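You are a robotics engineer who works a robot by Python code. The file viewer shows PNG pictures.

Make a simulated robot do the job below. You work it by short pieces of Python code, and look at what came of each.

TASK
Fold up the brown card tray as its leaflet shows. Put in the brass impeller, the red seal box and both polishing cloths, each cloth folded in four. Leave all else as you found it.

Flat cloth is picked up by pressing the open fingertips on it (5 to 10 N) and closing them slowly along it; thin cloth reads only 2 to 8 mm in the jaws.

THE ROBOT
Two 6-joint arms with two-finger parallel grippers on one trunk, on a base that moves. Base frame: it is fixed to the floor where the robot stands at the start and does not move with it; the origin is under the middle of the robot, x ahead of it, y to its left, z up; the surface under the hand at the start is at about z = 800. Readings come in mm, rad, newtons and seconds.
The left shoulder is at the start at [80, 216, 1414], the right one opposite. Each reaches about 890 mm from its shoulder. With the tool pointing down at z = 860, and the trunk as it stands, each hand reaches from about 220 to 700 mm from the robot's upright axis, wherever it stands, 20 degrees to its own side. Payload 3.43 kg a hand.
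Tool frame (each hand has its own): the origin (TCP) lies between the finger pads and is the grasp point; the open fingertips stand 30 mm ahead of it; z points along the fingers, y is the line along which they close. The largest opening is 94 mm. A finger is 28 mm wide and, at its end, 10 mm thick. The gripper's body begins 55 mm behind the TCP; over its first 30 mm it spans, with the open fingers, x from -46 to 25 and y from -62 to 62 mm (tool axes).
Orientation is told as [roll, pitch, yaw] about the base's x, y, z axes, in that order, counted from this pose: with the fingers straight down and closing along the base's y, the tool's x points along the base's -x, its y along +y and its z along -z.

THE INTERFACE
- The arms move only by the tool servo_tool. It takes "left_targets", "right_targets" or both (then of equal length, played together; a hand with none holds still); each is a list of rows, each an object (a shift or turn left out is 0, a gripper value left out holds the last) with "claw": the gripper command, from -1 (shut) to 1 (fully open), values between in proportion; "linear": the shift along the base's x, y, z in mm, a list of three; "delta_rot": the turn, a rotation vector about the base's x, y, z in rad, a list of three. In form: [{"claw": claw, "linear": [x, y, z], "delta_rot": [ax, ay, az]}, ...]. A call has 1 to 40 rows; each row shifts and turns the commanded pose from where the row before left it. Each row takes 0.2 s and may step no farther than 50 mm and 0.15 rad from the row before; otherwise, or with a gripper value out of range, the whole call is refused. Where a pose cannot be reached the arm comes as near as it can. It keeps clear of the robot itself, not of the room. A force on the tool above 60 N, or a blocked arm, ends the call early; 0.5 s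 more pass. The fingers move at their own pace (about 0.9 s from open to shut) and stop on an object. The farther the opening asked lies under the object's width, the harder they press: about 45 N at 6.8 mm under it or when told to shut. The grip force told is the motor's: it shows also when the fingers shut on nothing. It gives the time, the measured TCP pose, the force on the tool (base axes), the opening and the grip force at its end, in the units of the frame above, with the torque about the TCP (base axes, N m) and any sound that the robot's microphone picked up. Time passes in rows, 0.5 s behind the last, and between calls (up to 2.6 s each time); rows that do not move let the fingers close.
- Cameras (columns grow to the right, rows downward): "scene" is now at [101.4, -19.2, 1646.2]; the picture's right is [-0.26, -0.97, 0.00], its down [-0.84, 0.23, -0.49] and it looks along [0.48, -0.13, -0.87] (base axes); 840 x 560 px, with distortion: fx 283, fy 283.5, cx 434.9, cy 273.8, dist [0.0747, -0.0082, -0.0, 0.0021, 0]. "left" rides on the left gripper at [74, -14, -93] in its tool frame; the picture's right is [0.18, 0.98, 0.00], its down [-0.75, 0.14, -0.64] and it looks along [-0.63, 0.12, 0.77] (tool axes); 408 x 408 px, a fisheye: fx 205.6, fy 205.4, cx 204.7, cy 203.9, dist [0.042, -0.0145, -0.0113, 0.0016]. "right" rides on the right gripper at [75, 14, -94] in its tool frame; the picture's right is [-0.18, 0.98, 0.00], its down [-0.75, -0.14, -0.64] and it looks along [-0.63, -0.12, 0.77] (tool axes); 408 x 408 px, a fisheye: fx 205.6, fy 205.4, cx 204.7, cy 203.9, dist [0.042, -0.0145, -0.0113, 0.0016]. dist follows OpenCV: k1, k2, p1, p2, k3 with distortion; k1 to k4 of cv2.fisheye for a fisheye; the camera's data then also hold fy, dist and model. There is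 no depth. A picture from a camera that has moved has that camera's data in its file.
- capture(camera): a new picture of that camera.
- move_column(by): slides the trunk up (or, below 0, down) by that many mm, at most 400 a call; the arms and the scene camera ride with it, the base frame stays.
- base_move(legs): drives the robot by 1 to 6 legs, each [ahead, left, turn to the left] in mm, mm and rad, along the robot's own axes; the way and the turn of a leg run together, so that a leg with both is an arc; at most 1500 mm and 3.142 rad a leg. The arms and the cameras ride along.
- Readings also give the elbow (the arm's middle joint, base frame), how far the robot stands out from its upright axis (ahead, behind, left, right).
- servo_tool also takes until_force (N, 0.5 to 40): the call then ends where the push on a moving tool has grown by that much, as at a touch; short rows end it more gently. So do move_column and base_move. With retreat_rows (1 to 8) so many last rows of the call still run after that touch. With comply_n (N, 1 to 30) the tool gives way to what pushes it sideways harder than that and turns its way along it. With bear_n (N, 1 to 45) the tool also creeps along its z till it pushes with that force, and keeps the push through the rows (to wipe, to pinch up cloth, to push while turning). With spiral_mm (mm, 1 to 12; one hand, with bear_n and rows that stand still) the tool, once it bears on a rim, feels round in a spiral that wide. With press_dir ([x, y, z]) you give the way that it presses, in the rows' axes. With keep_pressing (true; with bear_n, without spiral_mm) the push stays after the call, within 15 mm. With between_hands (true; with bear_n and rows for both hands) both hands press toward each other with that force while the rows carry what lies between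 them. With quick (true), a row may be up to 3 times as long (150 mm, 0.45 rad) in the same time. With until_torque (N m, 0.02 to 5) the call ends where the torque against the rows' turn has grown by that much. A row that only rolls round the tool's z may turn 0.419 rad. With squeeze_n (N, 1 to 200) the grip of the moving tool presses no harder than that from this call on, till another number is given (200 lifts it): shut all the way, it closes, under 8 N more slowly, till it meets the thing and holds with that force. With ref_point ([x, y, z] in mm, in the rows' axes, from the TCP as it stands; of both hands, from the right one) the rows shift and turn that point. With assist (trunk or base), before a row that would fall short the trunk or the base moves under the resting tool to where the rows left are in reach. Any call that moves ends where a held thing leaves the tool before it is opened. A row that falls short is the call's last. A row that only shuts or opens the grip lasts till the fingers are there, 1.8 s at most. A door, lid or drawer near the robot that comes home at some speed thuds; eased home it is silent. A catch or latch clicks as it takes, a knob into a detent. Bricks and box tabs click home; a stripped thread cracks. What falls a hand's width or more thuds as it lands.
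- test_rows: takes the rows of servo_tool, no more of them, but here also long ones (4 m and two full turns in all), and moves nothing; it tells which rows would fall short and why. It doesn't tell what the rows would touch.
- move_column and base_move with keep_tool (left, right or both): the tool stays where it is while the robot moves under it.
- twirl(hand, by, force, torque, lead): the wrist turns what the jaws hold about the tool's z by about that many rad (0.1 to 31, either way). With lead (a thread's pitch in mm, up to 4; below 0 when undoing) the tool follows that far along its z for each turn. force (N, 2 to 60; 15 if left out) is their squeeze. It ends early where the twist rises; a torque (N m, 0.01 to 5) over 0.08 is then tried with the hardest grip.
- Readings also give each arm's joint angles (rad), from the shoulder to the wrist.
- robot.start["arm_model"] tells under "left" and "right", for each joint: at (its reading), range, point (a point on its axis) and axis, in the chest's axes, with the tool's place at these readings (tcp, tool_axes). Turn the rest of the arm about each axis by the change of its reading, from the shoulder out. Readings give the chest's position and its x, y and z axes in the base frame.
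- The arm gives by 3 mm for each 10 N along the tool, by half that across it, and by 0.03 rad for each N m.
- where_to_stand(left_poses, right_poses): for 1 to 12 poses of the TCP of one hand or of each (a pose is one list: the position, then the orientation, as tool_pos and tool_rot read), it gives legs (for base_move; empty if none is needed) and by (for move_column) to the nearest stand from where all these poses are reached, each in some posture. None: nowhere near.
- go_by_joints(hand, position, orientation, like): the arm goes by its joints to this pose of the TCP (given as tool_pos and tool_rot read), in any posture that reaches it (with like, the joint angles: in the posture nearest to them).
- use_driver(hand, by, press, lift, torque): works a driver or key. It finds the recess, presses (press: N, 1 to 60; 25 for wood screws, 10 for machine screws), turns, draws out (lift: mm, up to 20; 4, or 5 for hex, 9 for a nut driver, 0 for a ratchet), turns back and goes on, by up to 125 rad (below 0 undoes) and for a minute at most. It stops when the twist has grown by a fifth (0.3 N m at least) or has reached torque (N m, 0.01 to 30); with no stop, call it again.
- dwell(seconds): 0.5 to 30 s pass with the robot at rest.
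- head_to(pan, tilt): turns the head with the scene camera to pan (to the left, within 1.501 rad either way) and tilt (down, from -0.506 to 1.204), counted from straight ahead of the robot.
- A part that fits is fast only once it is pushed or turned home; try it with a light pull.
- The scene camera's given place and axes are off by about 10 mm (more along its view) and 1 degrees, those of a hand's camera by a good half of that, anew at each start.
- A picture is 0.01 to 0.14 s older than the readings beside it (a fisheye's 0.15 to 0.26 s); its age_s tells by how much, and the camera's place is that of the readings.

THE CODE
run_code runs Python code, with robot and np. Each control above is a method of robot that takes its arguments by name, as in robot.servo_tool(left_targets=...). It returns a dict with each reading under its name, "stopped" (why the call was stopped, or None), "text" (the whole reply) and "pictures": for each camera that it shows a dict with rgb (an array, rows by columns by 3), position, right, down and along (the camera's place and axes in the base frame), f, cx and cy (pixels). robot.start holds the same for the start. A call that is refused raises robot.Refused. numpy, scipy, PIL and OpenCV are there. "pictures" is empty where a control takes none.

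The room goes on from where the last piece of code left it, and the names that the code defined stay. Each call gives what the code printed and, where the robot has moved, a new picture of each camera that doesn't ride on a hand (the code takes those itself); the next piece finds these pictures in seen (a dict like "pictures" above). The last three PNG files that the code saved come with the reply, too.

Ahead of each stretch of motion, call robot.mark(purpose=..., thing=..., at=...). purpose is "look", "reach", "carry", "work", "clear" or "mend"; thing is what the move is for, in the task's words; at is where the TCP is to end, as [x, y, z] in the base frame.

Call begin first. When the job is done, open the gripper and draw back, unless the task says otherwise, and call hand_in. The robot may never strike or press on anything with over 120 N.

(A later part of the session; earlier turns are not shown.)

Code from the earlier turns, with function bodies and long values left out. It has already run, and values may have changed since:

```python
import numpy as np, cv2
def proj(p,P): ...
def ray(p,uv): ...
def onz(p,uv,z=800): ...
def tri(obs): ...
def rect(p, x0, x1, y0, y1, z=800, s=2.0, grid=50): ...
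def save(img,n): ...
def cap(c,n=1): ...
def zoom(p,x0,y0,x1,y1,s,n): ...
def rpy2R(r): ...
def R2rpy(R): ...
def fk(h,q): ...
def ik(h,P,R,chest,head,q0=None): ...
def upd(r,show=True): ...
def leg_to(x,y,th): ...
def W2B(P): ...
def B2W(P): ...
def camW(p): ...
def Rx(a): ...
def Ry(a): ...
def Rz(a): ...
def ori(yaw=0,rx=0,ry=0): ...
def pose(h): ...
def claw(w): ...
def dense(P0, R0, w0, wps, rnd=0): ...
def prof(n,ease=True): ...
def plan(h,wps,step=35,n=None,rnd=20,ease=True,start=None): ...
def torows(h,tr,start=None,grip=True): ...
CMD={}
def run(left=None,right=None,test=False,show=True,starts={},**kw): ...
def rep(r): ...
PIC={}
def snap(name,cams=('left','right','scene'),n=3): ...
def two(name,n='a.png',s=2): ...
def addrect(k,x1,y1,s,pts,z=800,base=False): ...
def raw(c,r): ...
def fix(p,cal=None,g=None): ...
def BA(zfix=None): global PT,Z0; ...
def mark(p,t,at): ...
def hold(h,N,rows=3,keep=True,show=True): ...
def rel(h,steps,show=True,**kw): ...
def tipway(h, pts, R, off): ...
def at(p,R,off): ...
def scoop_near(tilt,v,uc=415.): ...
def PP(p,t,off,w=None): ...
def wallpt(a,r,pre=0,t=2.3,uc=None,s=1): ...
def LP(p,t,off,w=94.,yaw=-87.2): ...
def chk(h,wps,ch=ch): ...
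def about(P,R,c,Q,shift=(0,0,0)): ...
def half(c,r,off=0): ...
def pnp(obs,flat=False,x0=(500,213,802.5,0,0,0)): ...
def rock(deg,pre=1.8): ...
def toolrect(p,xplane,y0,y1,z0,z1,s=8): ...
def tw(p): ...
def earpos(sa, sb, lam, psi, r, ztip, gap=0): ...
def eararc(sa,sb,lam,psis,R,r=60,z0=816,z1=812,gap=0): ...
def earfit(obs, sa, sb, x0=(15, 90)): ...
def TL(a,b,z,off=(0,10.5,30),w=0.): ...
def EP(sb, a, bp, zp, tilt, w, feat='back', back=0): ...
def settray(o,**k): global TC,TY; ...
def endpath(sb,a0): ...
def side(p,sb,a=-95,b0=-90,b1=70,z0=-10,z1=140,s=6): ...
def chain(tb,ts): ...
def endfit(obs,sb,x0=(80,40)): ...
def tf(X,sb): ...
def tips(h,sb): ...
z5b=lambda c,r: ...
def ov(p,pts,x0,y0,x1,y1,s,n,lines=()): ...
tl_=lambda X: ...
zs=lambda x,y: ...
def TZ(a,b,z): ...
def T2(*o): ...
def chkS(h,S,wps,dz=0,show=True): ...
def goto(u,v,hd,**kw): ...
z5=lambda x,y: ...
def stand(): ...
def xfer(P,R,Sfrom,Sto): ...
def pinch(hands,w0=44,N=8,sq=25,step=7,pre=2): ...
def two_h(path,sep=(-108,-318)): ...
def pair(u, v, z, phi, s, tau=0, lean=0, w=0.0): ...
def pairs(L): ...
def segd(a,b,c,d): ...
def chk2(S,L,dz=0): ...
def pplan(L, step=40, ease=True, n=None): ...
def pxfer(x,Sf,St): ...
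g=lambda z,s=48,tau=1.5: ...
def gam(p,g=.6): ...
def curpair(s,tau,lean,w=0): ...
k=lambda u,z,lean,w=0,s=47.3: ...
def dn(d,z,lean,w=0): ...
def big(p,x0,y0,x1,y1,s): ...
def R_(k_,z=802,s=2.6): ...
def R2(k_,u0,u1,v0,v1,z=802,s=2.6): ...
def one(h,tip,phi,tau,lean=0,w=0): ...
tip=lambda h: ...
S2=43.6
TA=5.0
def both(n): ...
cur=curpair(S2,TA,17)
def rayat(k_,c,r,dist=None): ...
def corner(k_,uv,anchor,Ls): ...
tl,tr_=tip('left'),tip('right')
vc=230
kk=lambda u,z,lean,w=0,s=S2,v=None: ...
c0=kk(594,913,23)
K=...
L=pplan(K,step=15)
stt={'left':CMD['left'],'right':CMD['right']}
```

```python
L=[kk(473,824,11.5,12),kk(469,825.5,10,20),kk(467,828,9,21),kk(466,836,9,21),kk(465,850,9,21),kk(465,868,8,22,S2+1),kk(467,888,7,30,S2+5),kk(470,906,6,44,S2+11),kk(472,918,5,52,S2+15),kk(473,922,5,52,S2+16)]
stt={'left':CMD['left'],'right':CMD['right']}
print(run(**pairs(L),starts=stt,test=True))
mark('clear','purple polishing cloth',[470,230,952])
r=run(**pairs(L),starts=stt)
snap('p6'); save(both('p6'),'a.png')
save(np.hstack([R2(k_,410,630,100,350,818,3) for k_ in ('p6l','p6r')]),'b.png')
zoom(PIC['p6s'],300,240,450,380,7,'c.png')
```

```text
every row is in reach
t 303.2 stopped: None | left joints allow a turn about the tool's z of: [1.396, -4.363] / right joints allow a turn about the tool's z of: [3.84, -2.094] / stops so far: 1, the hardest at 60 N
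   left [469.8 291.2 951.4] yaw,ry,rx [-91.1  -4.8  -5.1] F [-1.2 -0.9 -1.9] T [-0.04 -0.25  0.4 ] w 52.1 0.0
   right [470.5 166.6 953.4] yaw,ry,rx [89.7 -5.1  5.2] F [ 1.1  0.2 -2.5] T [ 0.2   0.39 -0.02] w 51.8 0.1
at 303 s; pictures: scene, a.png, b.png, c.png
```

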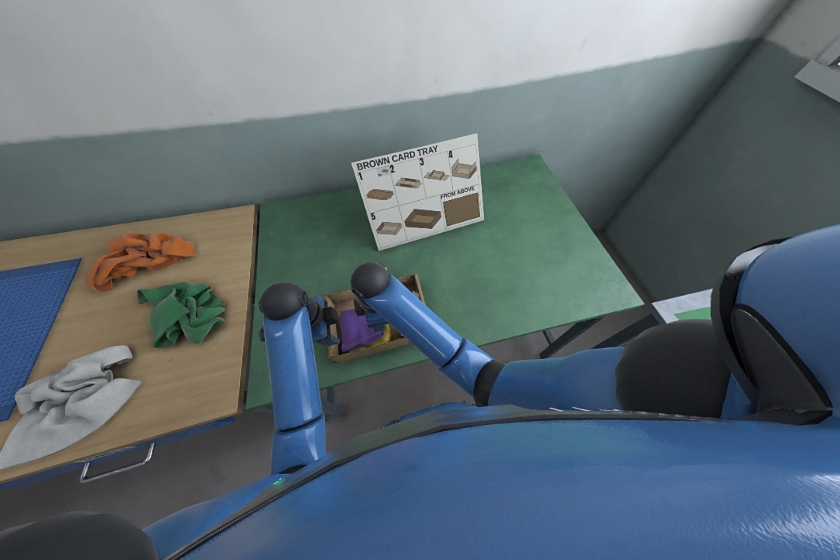

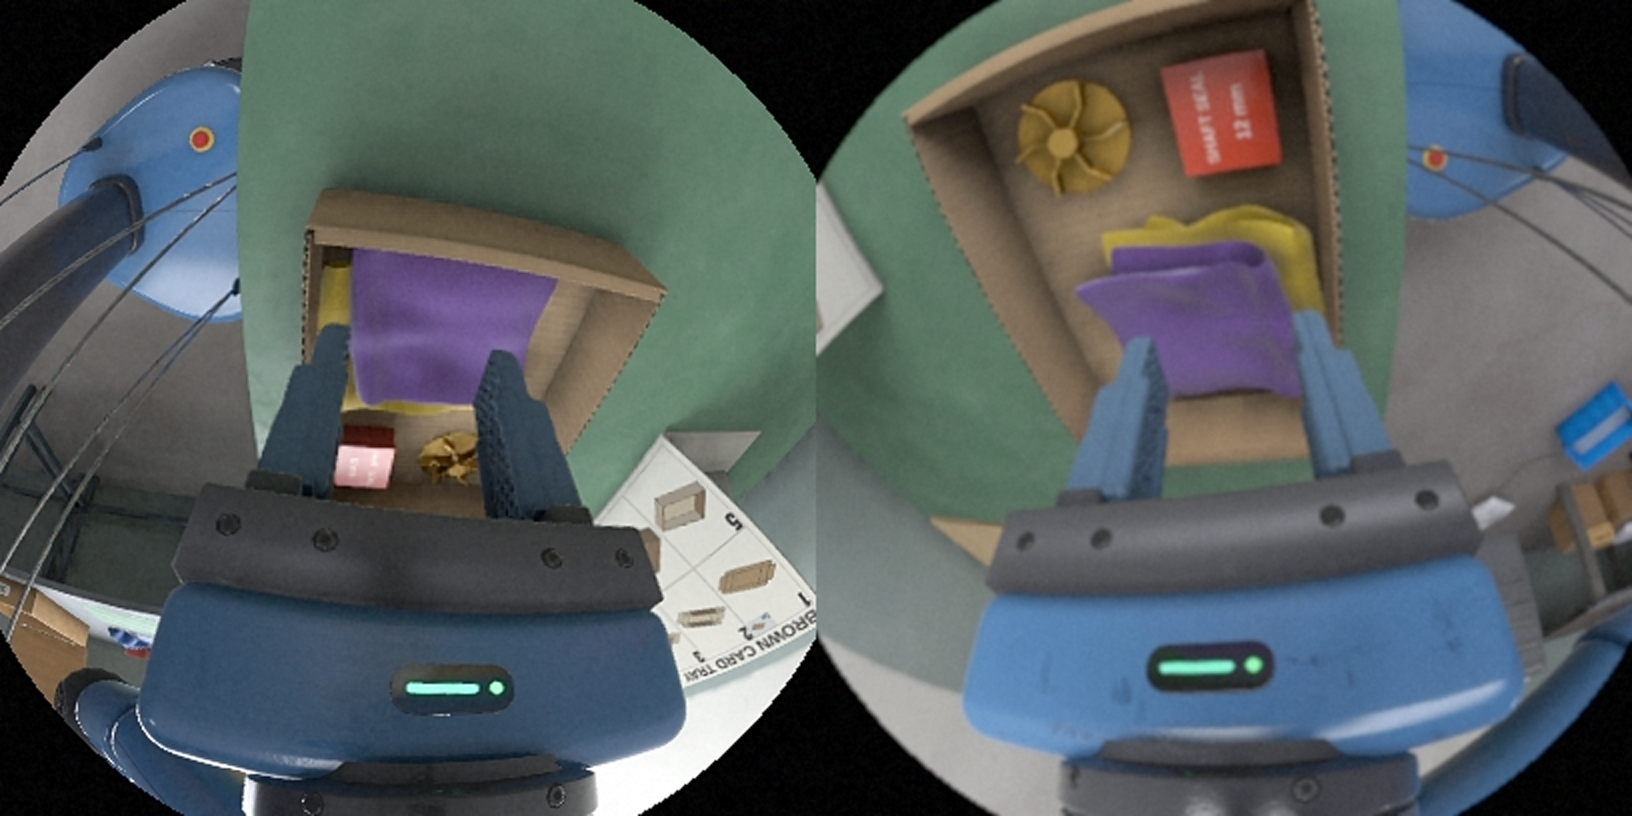

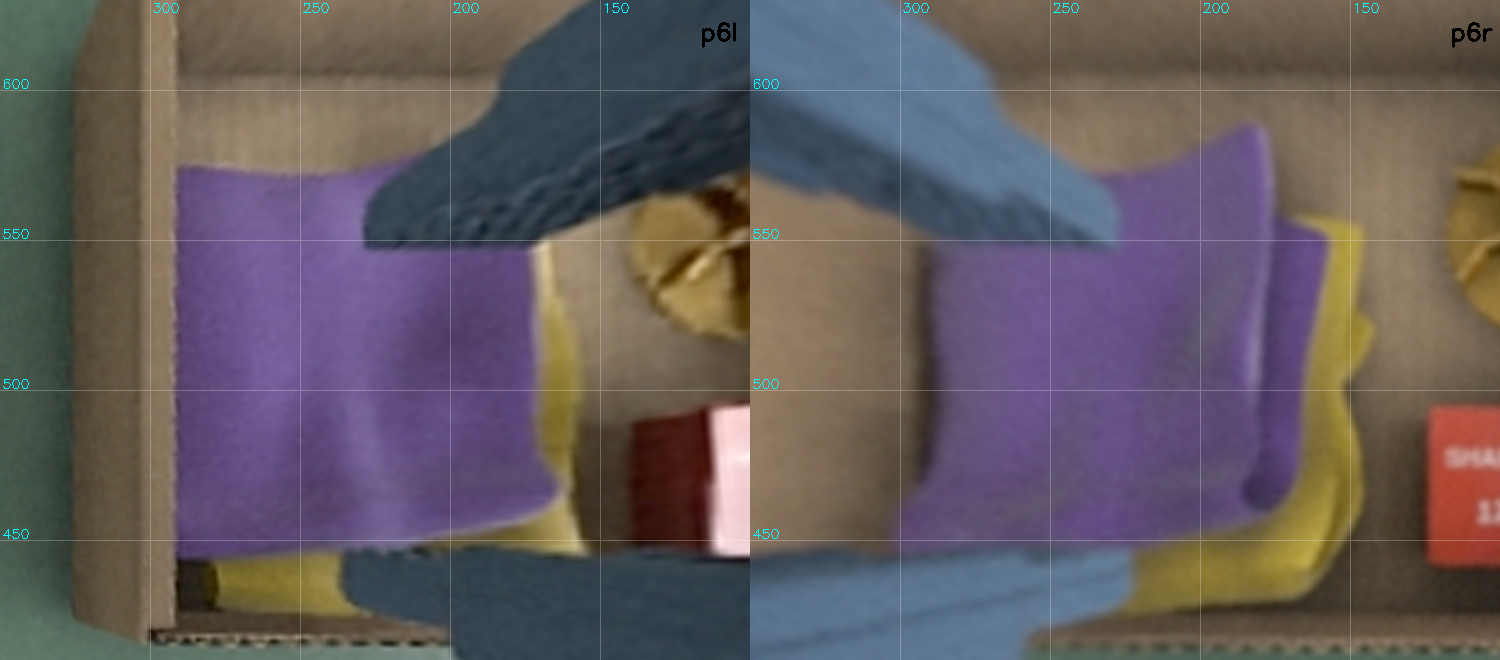

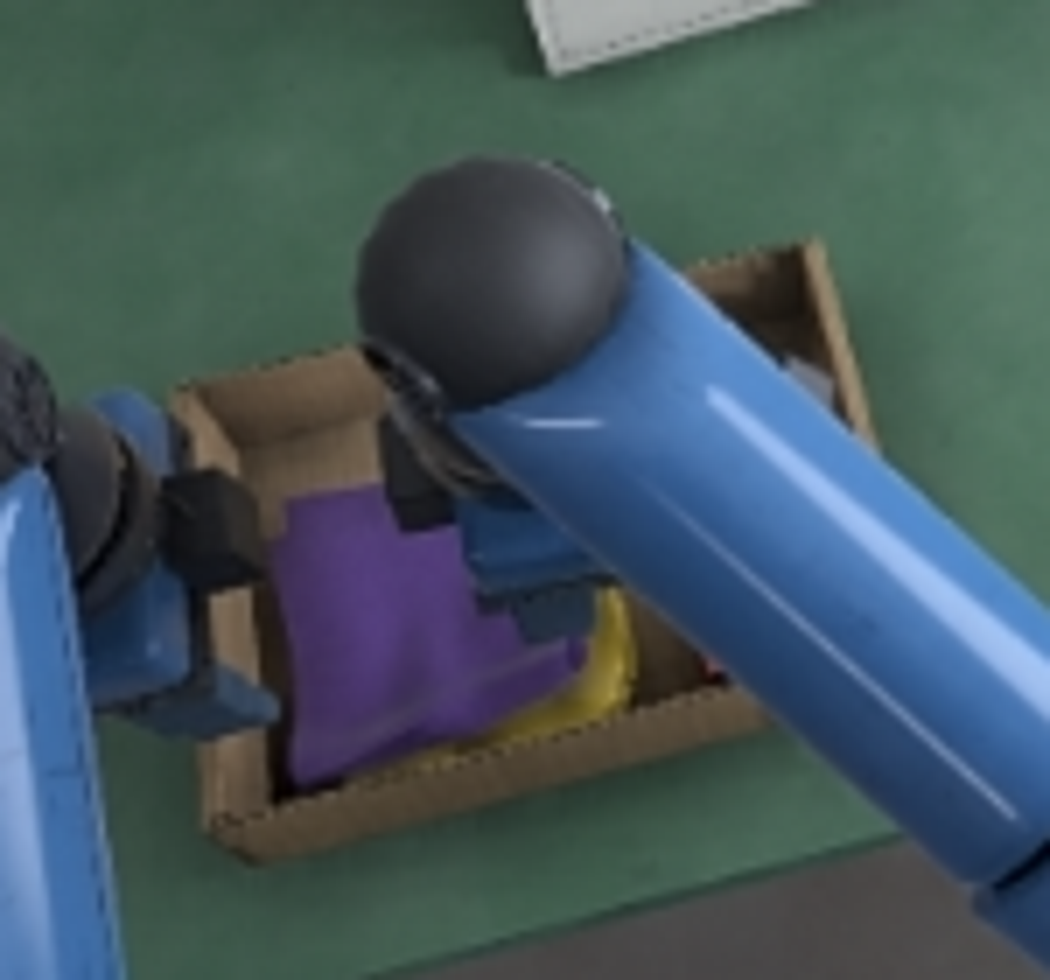

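```python
c0=kk(473,922,5,52,S2+16)
K=[c0,(466,215,944,90,110,4,8,80),(450,185,966,90,225,2,12,94)]
L=pplan(K,step=45); print(len(L)); stt={'left':CMD['left'],'right':CMD['right']}
print(run(**pairs(L),starts=stt,test=True))
mark('clear','brown card tray',pair(*K[-1])['right'][0])
r=run(**pairs(L),starts=stt)
snap('q1'); save(both('q1'),'a.png')
zoom(PIC['q1s'],300,240,460,385,7,'b.png')
save(np.vstack([np.hstack([R2(k_,400,640,10,340,z,2.5) for k_ in ('q1l','q1r')]) for z in (818,866)]),'c.png')
```

```text
6
every row is in reach
t 304.8 stopped: None | left joints allow a turn about the tool's z of: [1.047, -4.712] / right joints allow a turn about the tool's z of: [4.363, -1.571] / stops so far: 1, the hardest at 60 N
   left [443.6 410.1 994.4] yaw,ry,rx [-91.2 -11.4  -2.4] F [-1.4 -0.1 -0.4] T [-0.07 -0.16  0.23] w 94.0 0.0
   right [444.3 -42.1 997.2] yaw,ry,rx [ 89.9 -11.6   2.5] F [ 0.1  0.5 -0.6] T [ 0.3   0.16 -0.03] w 91.4 0.0
at 305 s; pictures: scene, a.png, b.png, c.png
```

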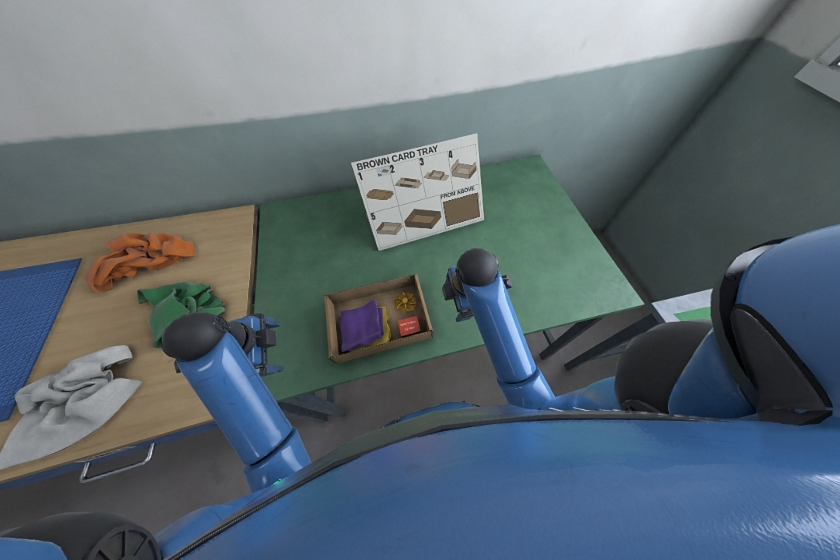

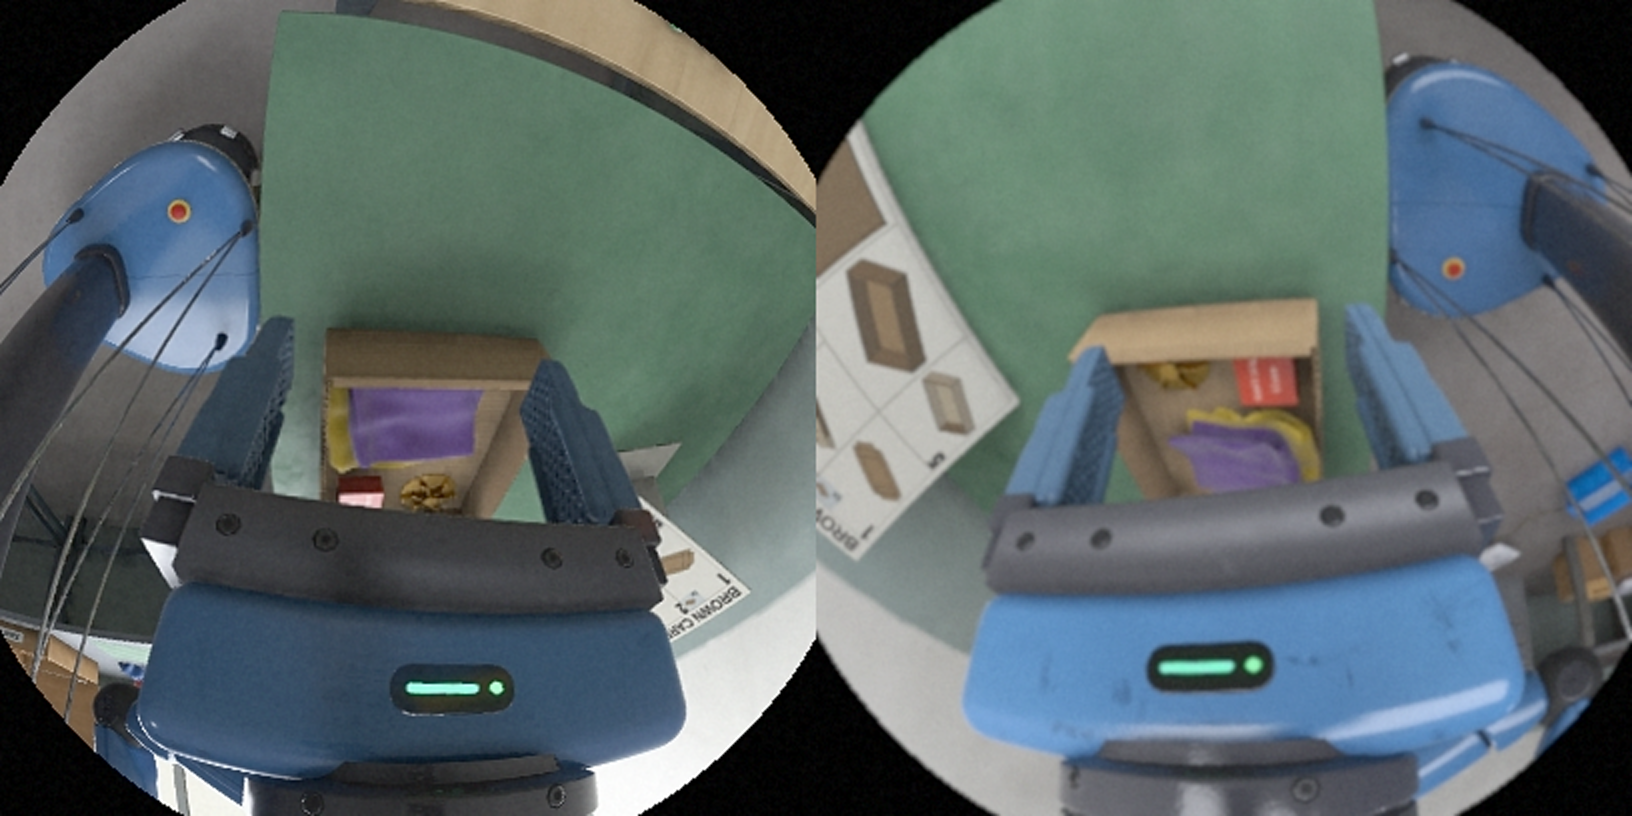

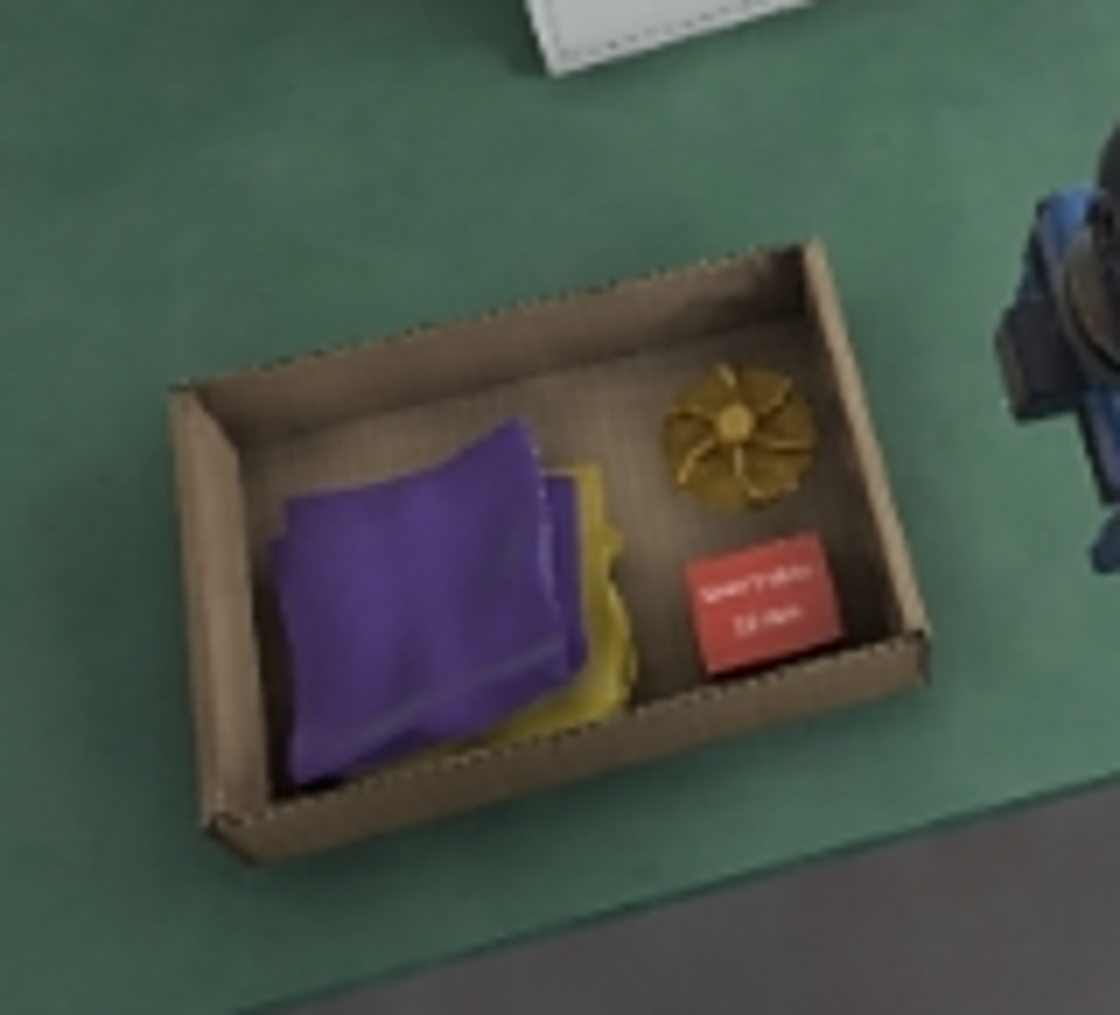

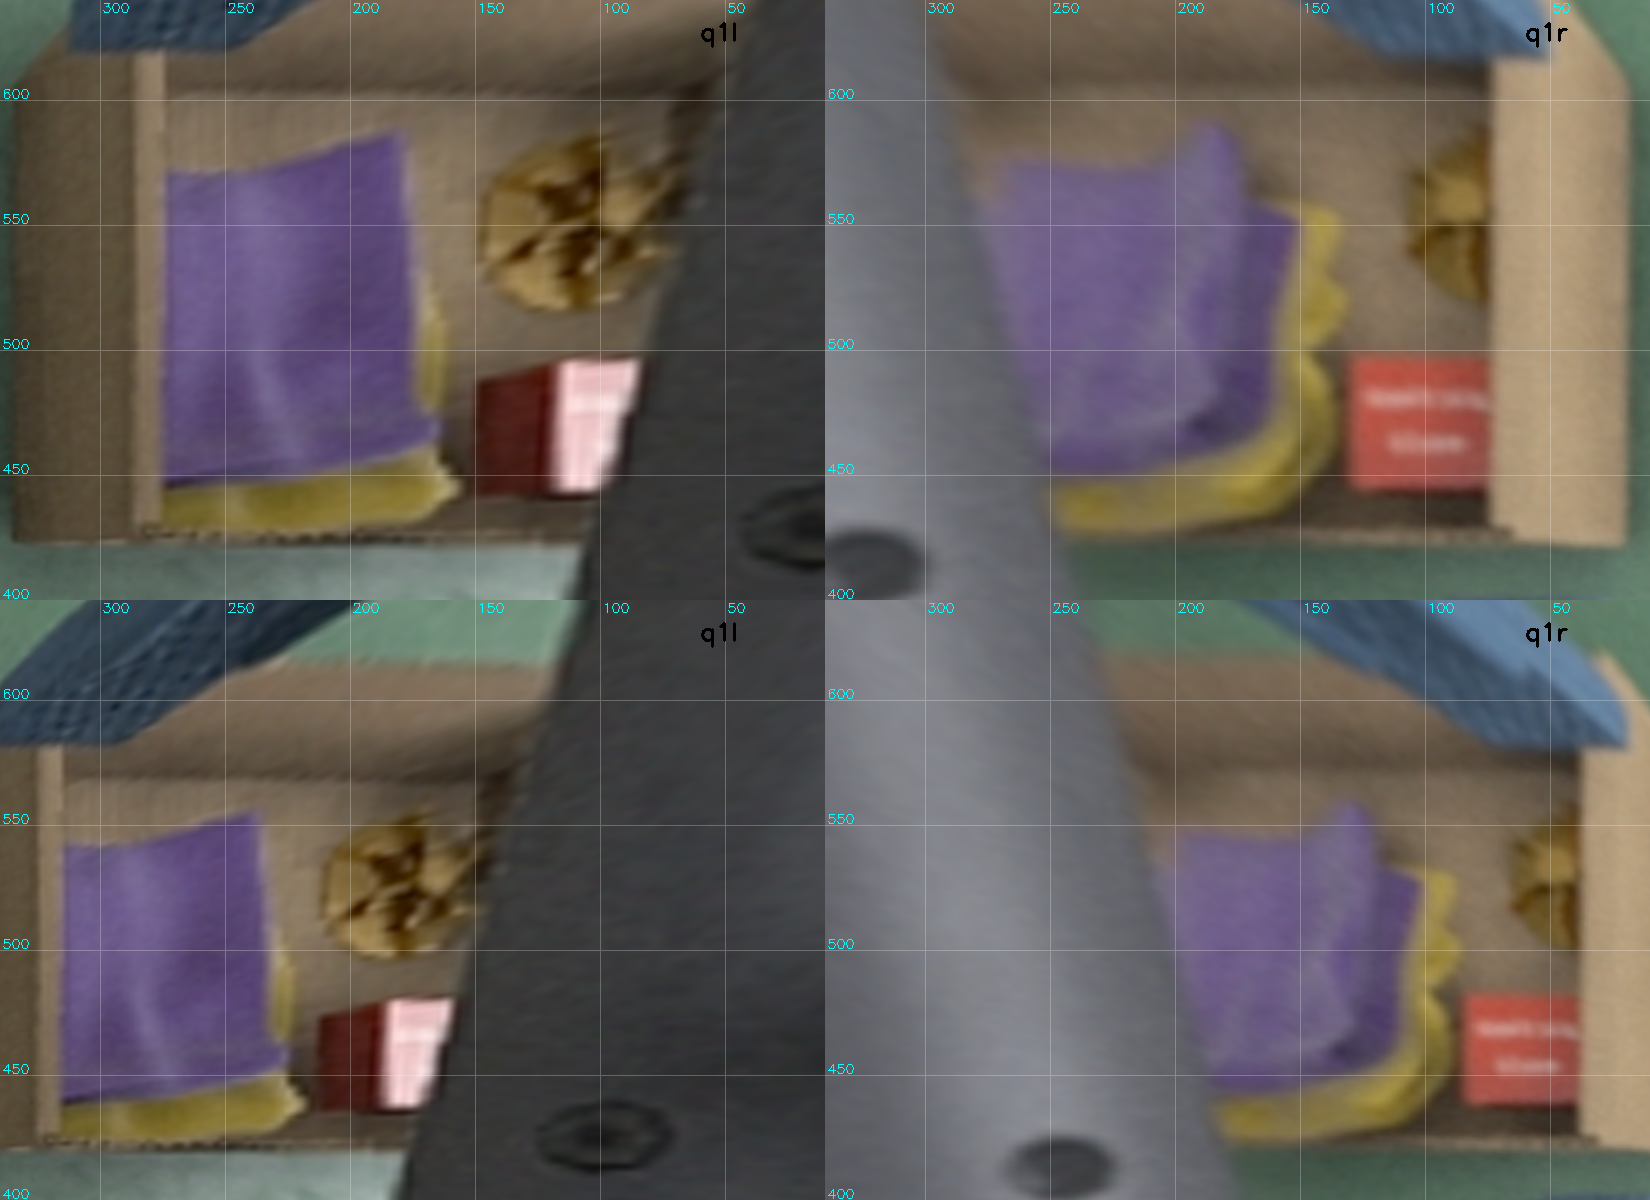

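```python
p0=robot.start['pictures']['scene']
save(np.vstack([cv2.resize(p0['rgb'],None,fx=1.5,fy=1.5,interpolation=cv2.INTER_CUBIC),cv2.resize(PIC['q1s']['rgb'],None,fx=1.5,fy=1.5,interpolation=cv2.INTER_CUBIC)]),'a.png')
try:
    a=camW(p0); b=PIC['q1s']
    save(np.vstack([rect(a,330,1050,-700,1100,800,.9,100),rect(b,330,1050,-700,1100,800,.9,100)]),'b.png')
except Exception as e: print(e)
```

```text
at 305 s; pictures: a.png, b.png
```

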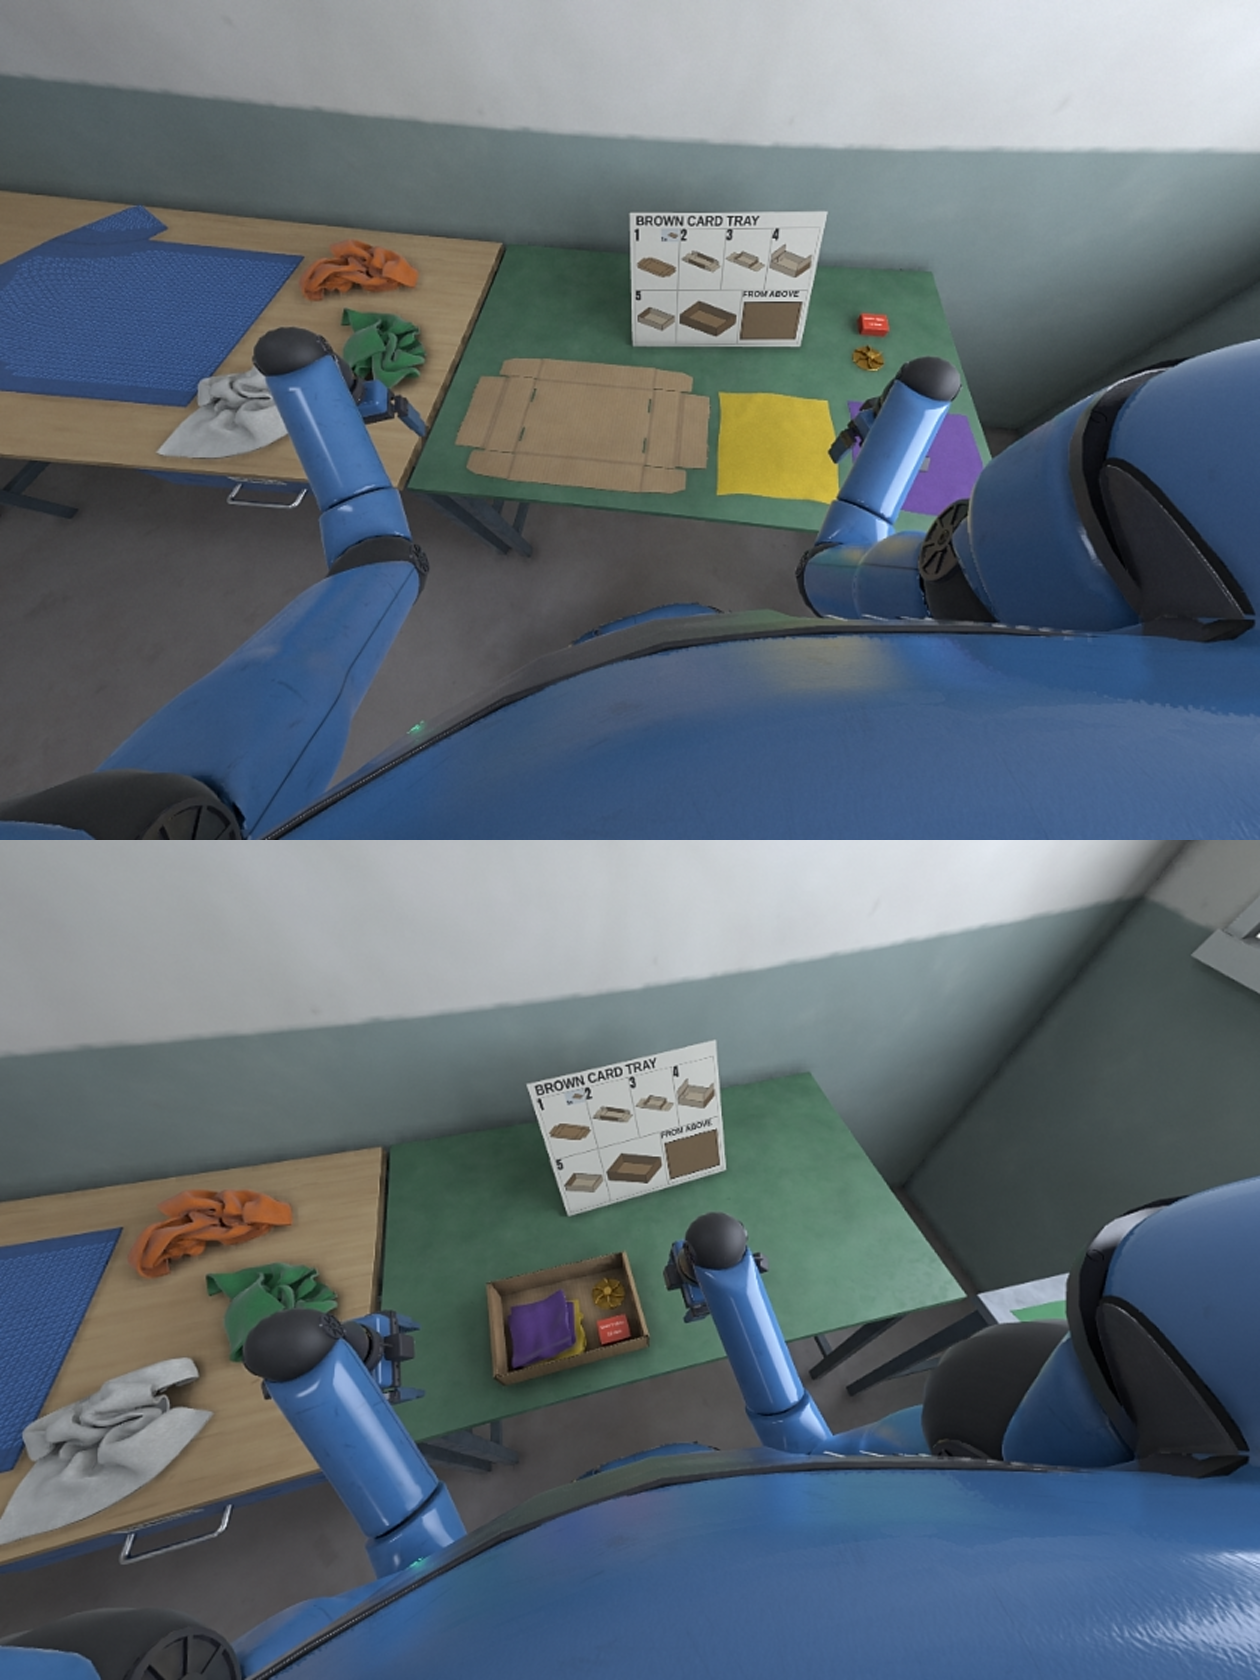

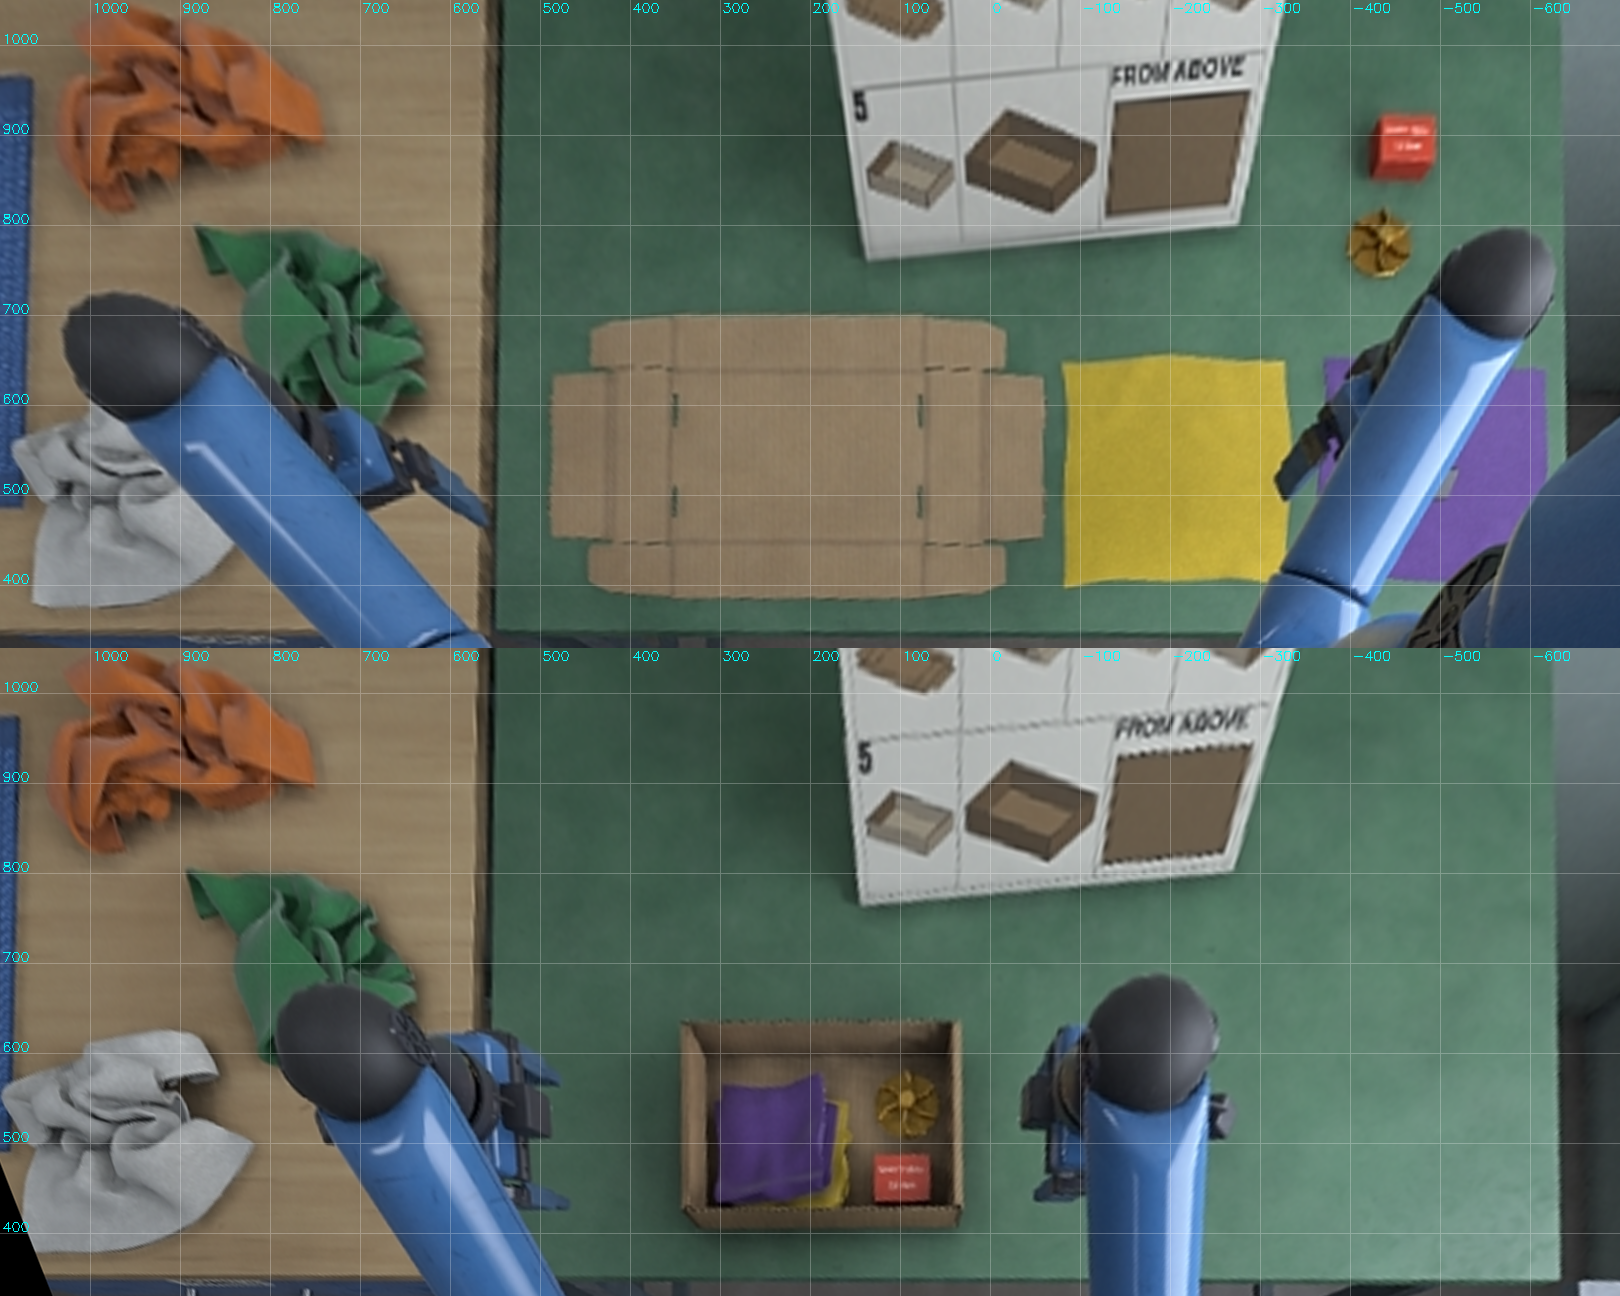

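Request:
hand_in()

```text
Handed in.
```

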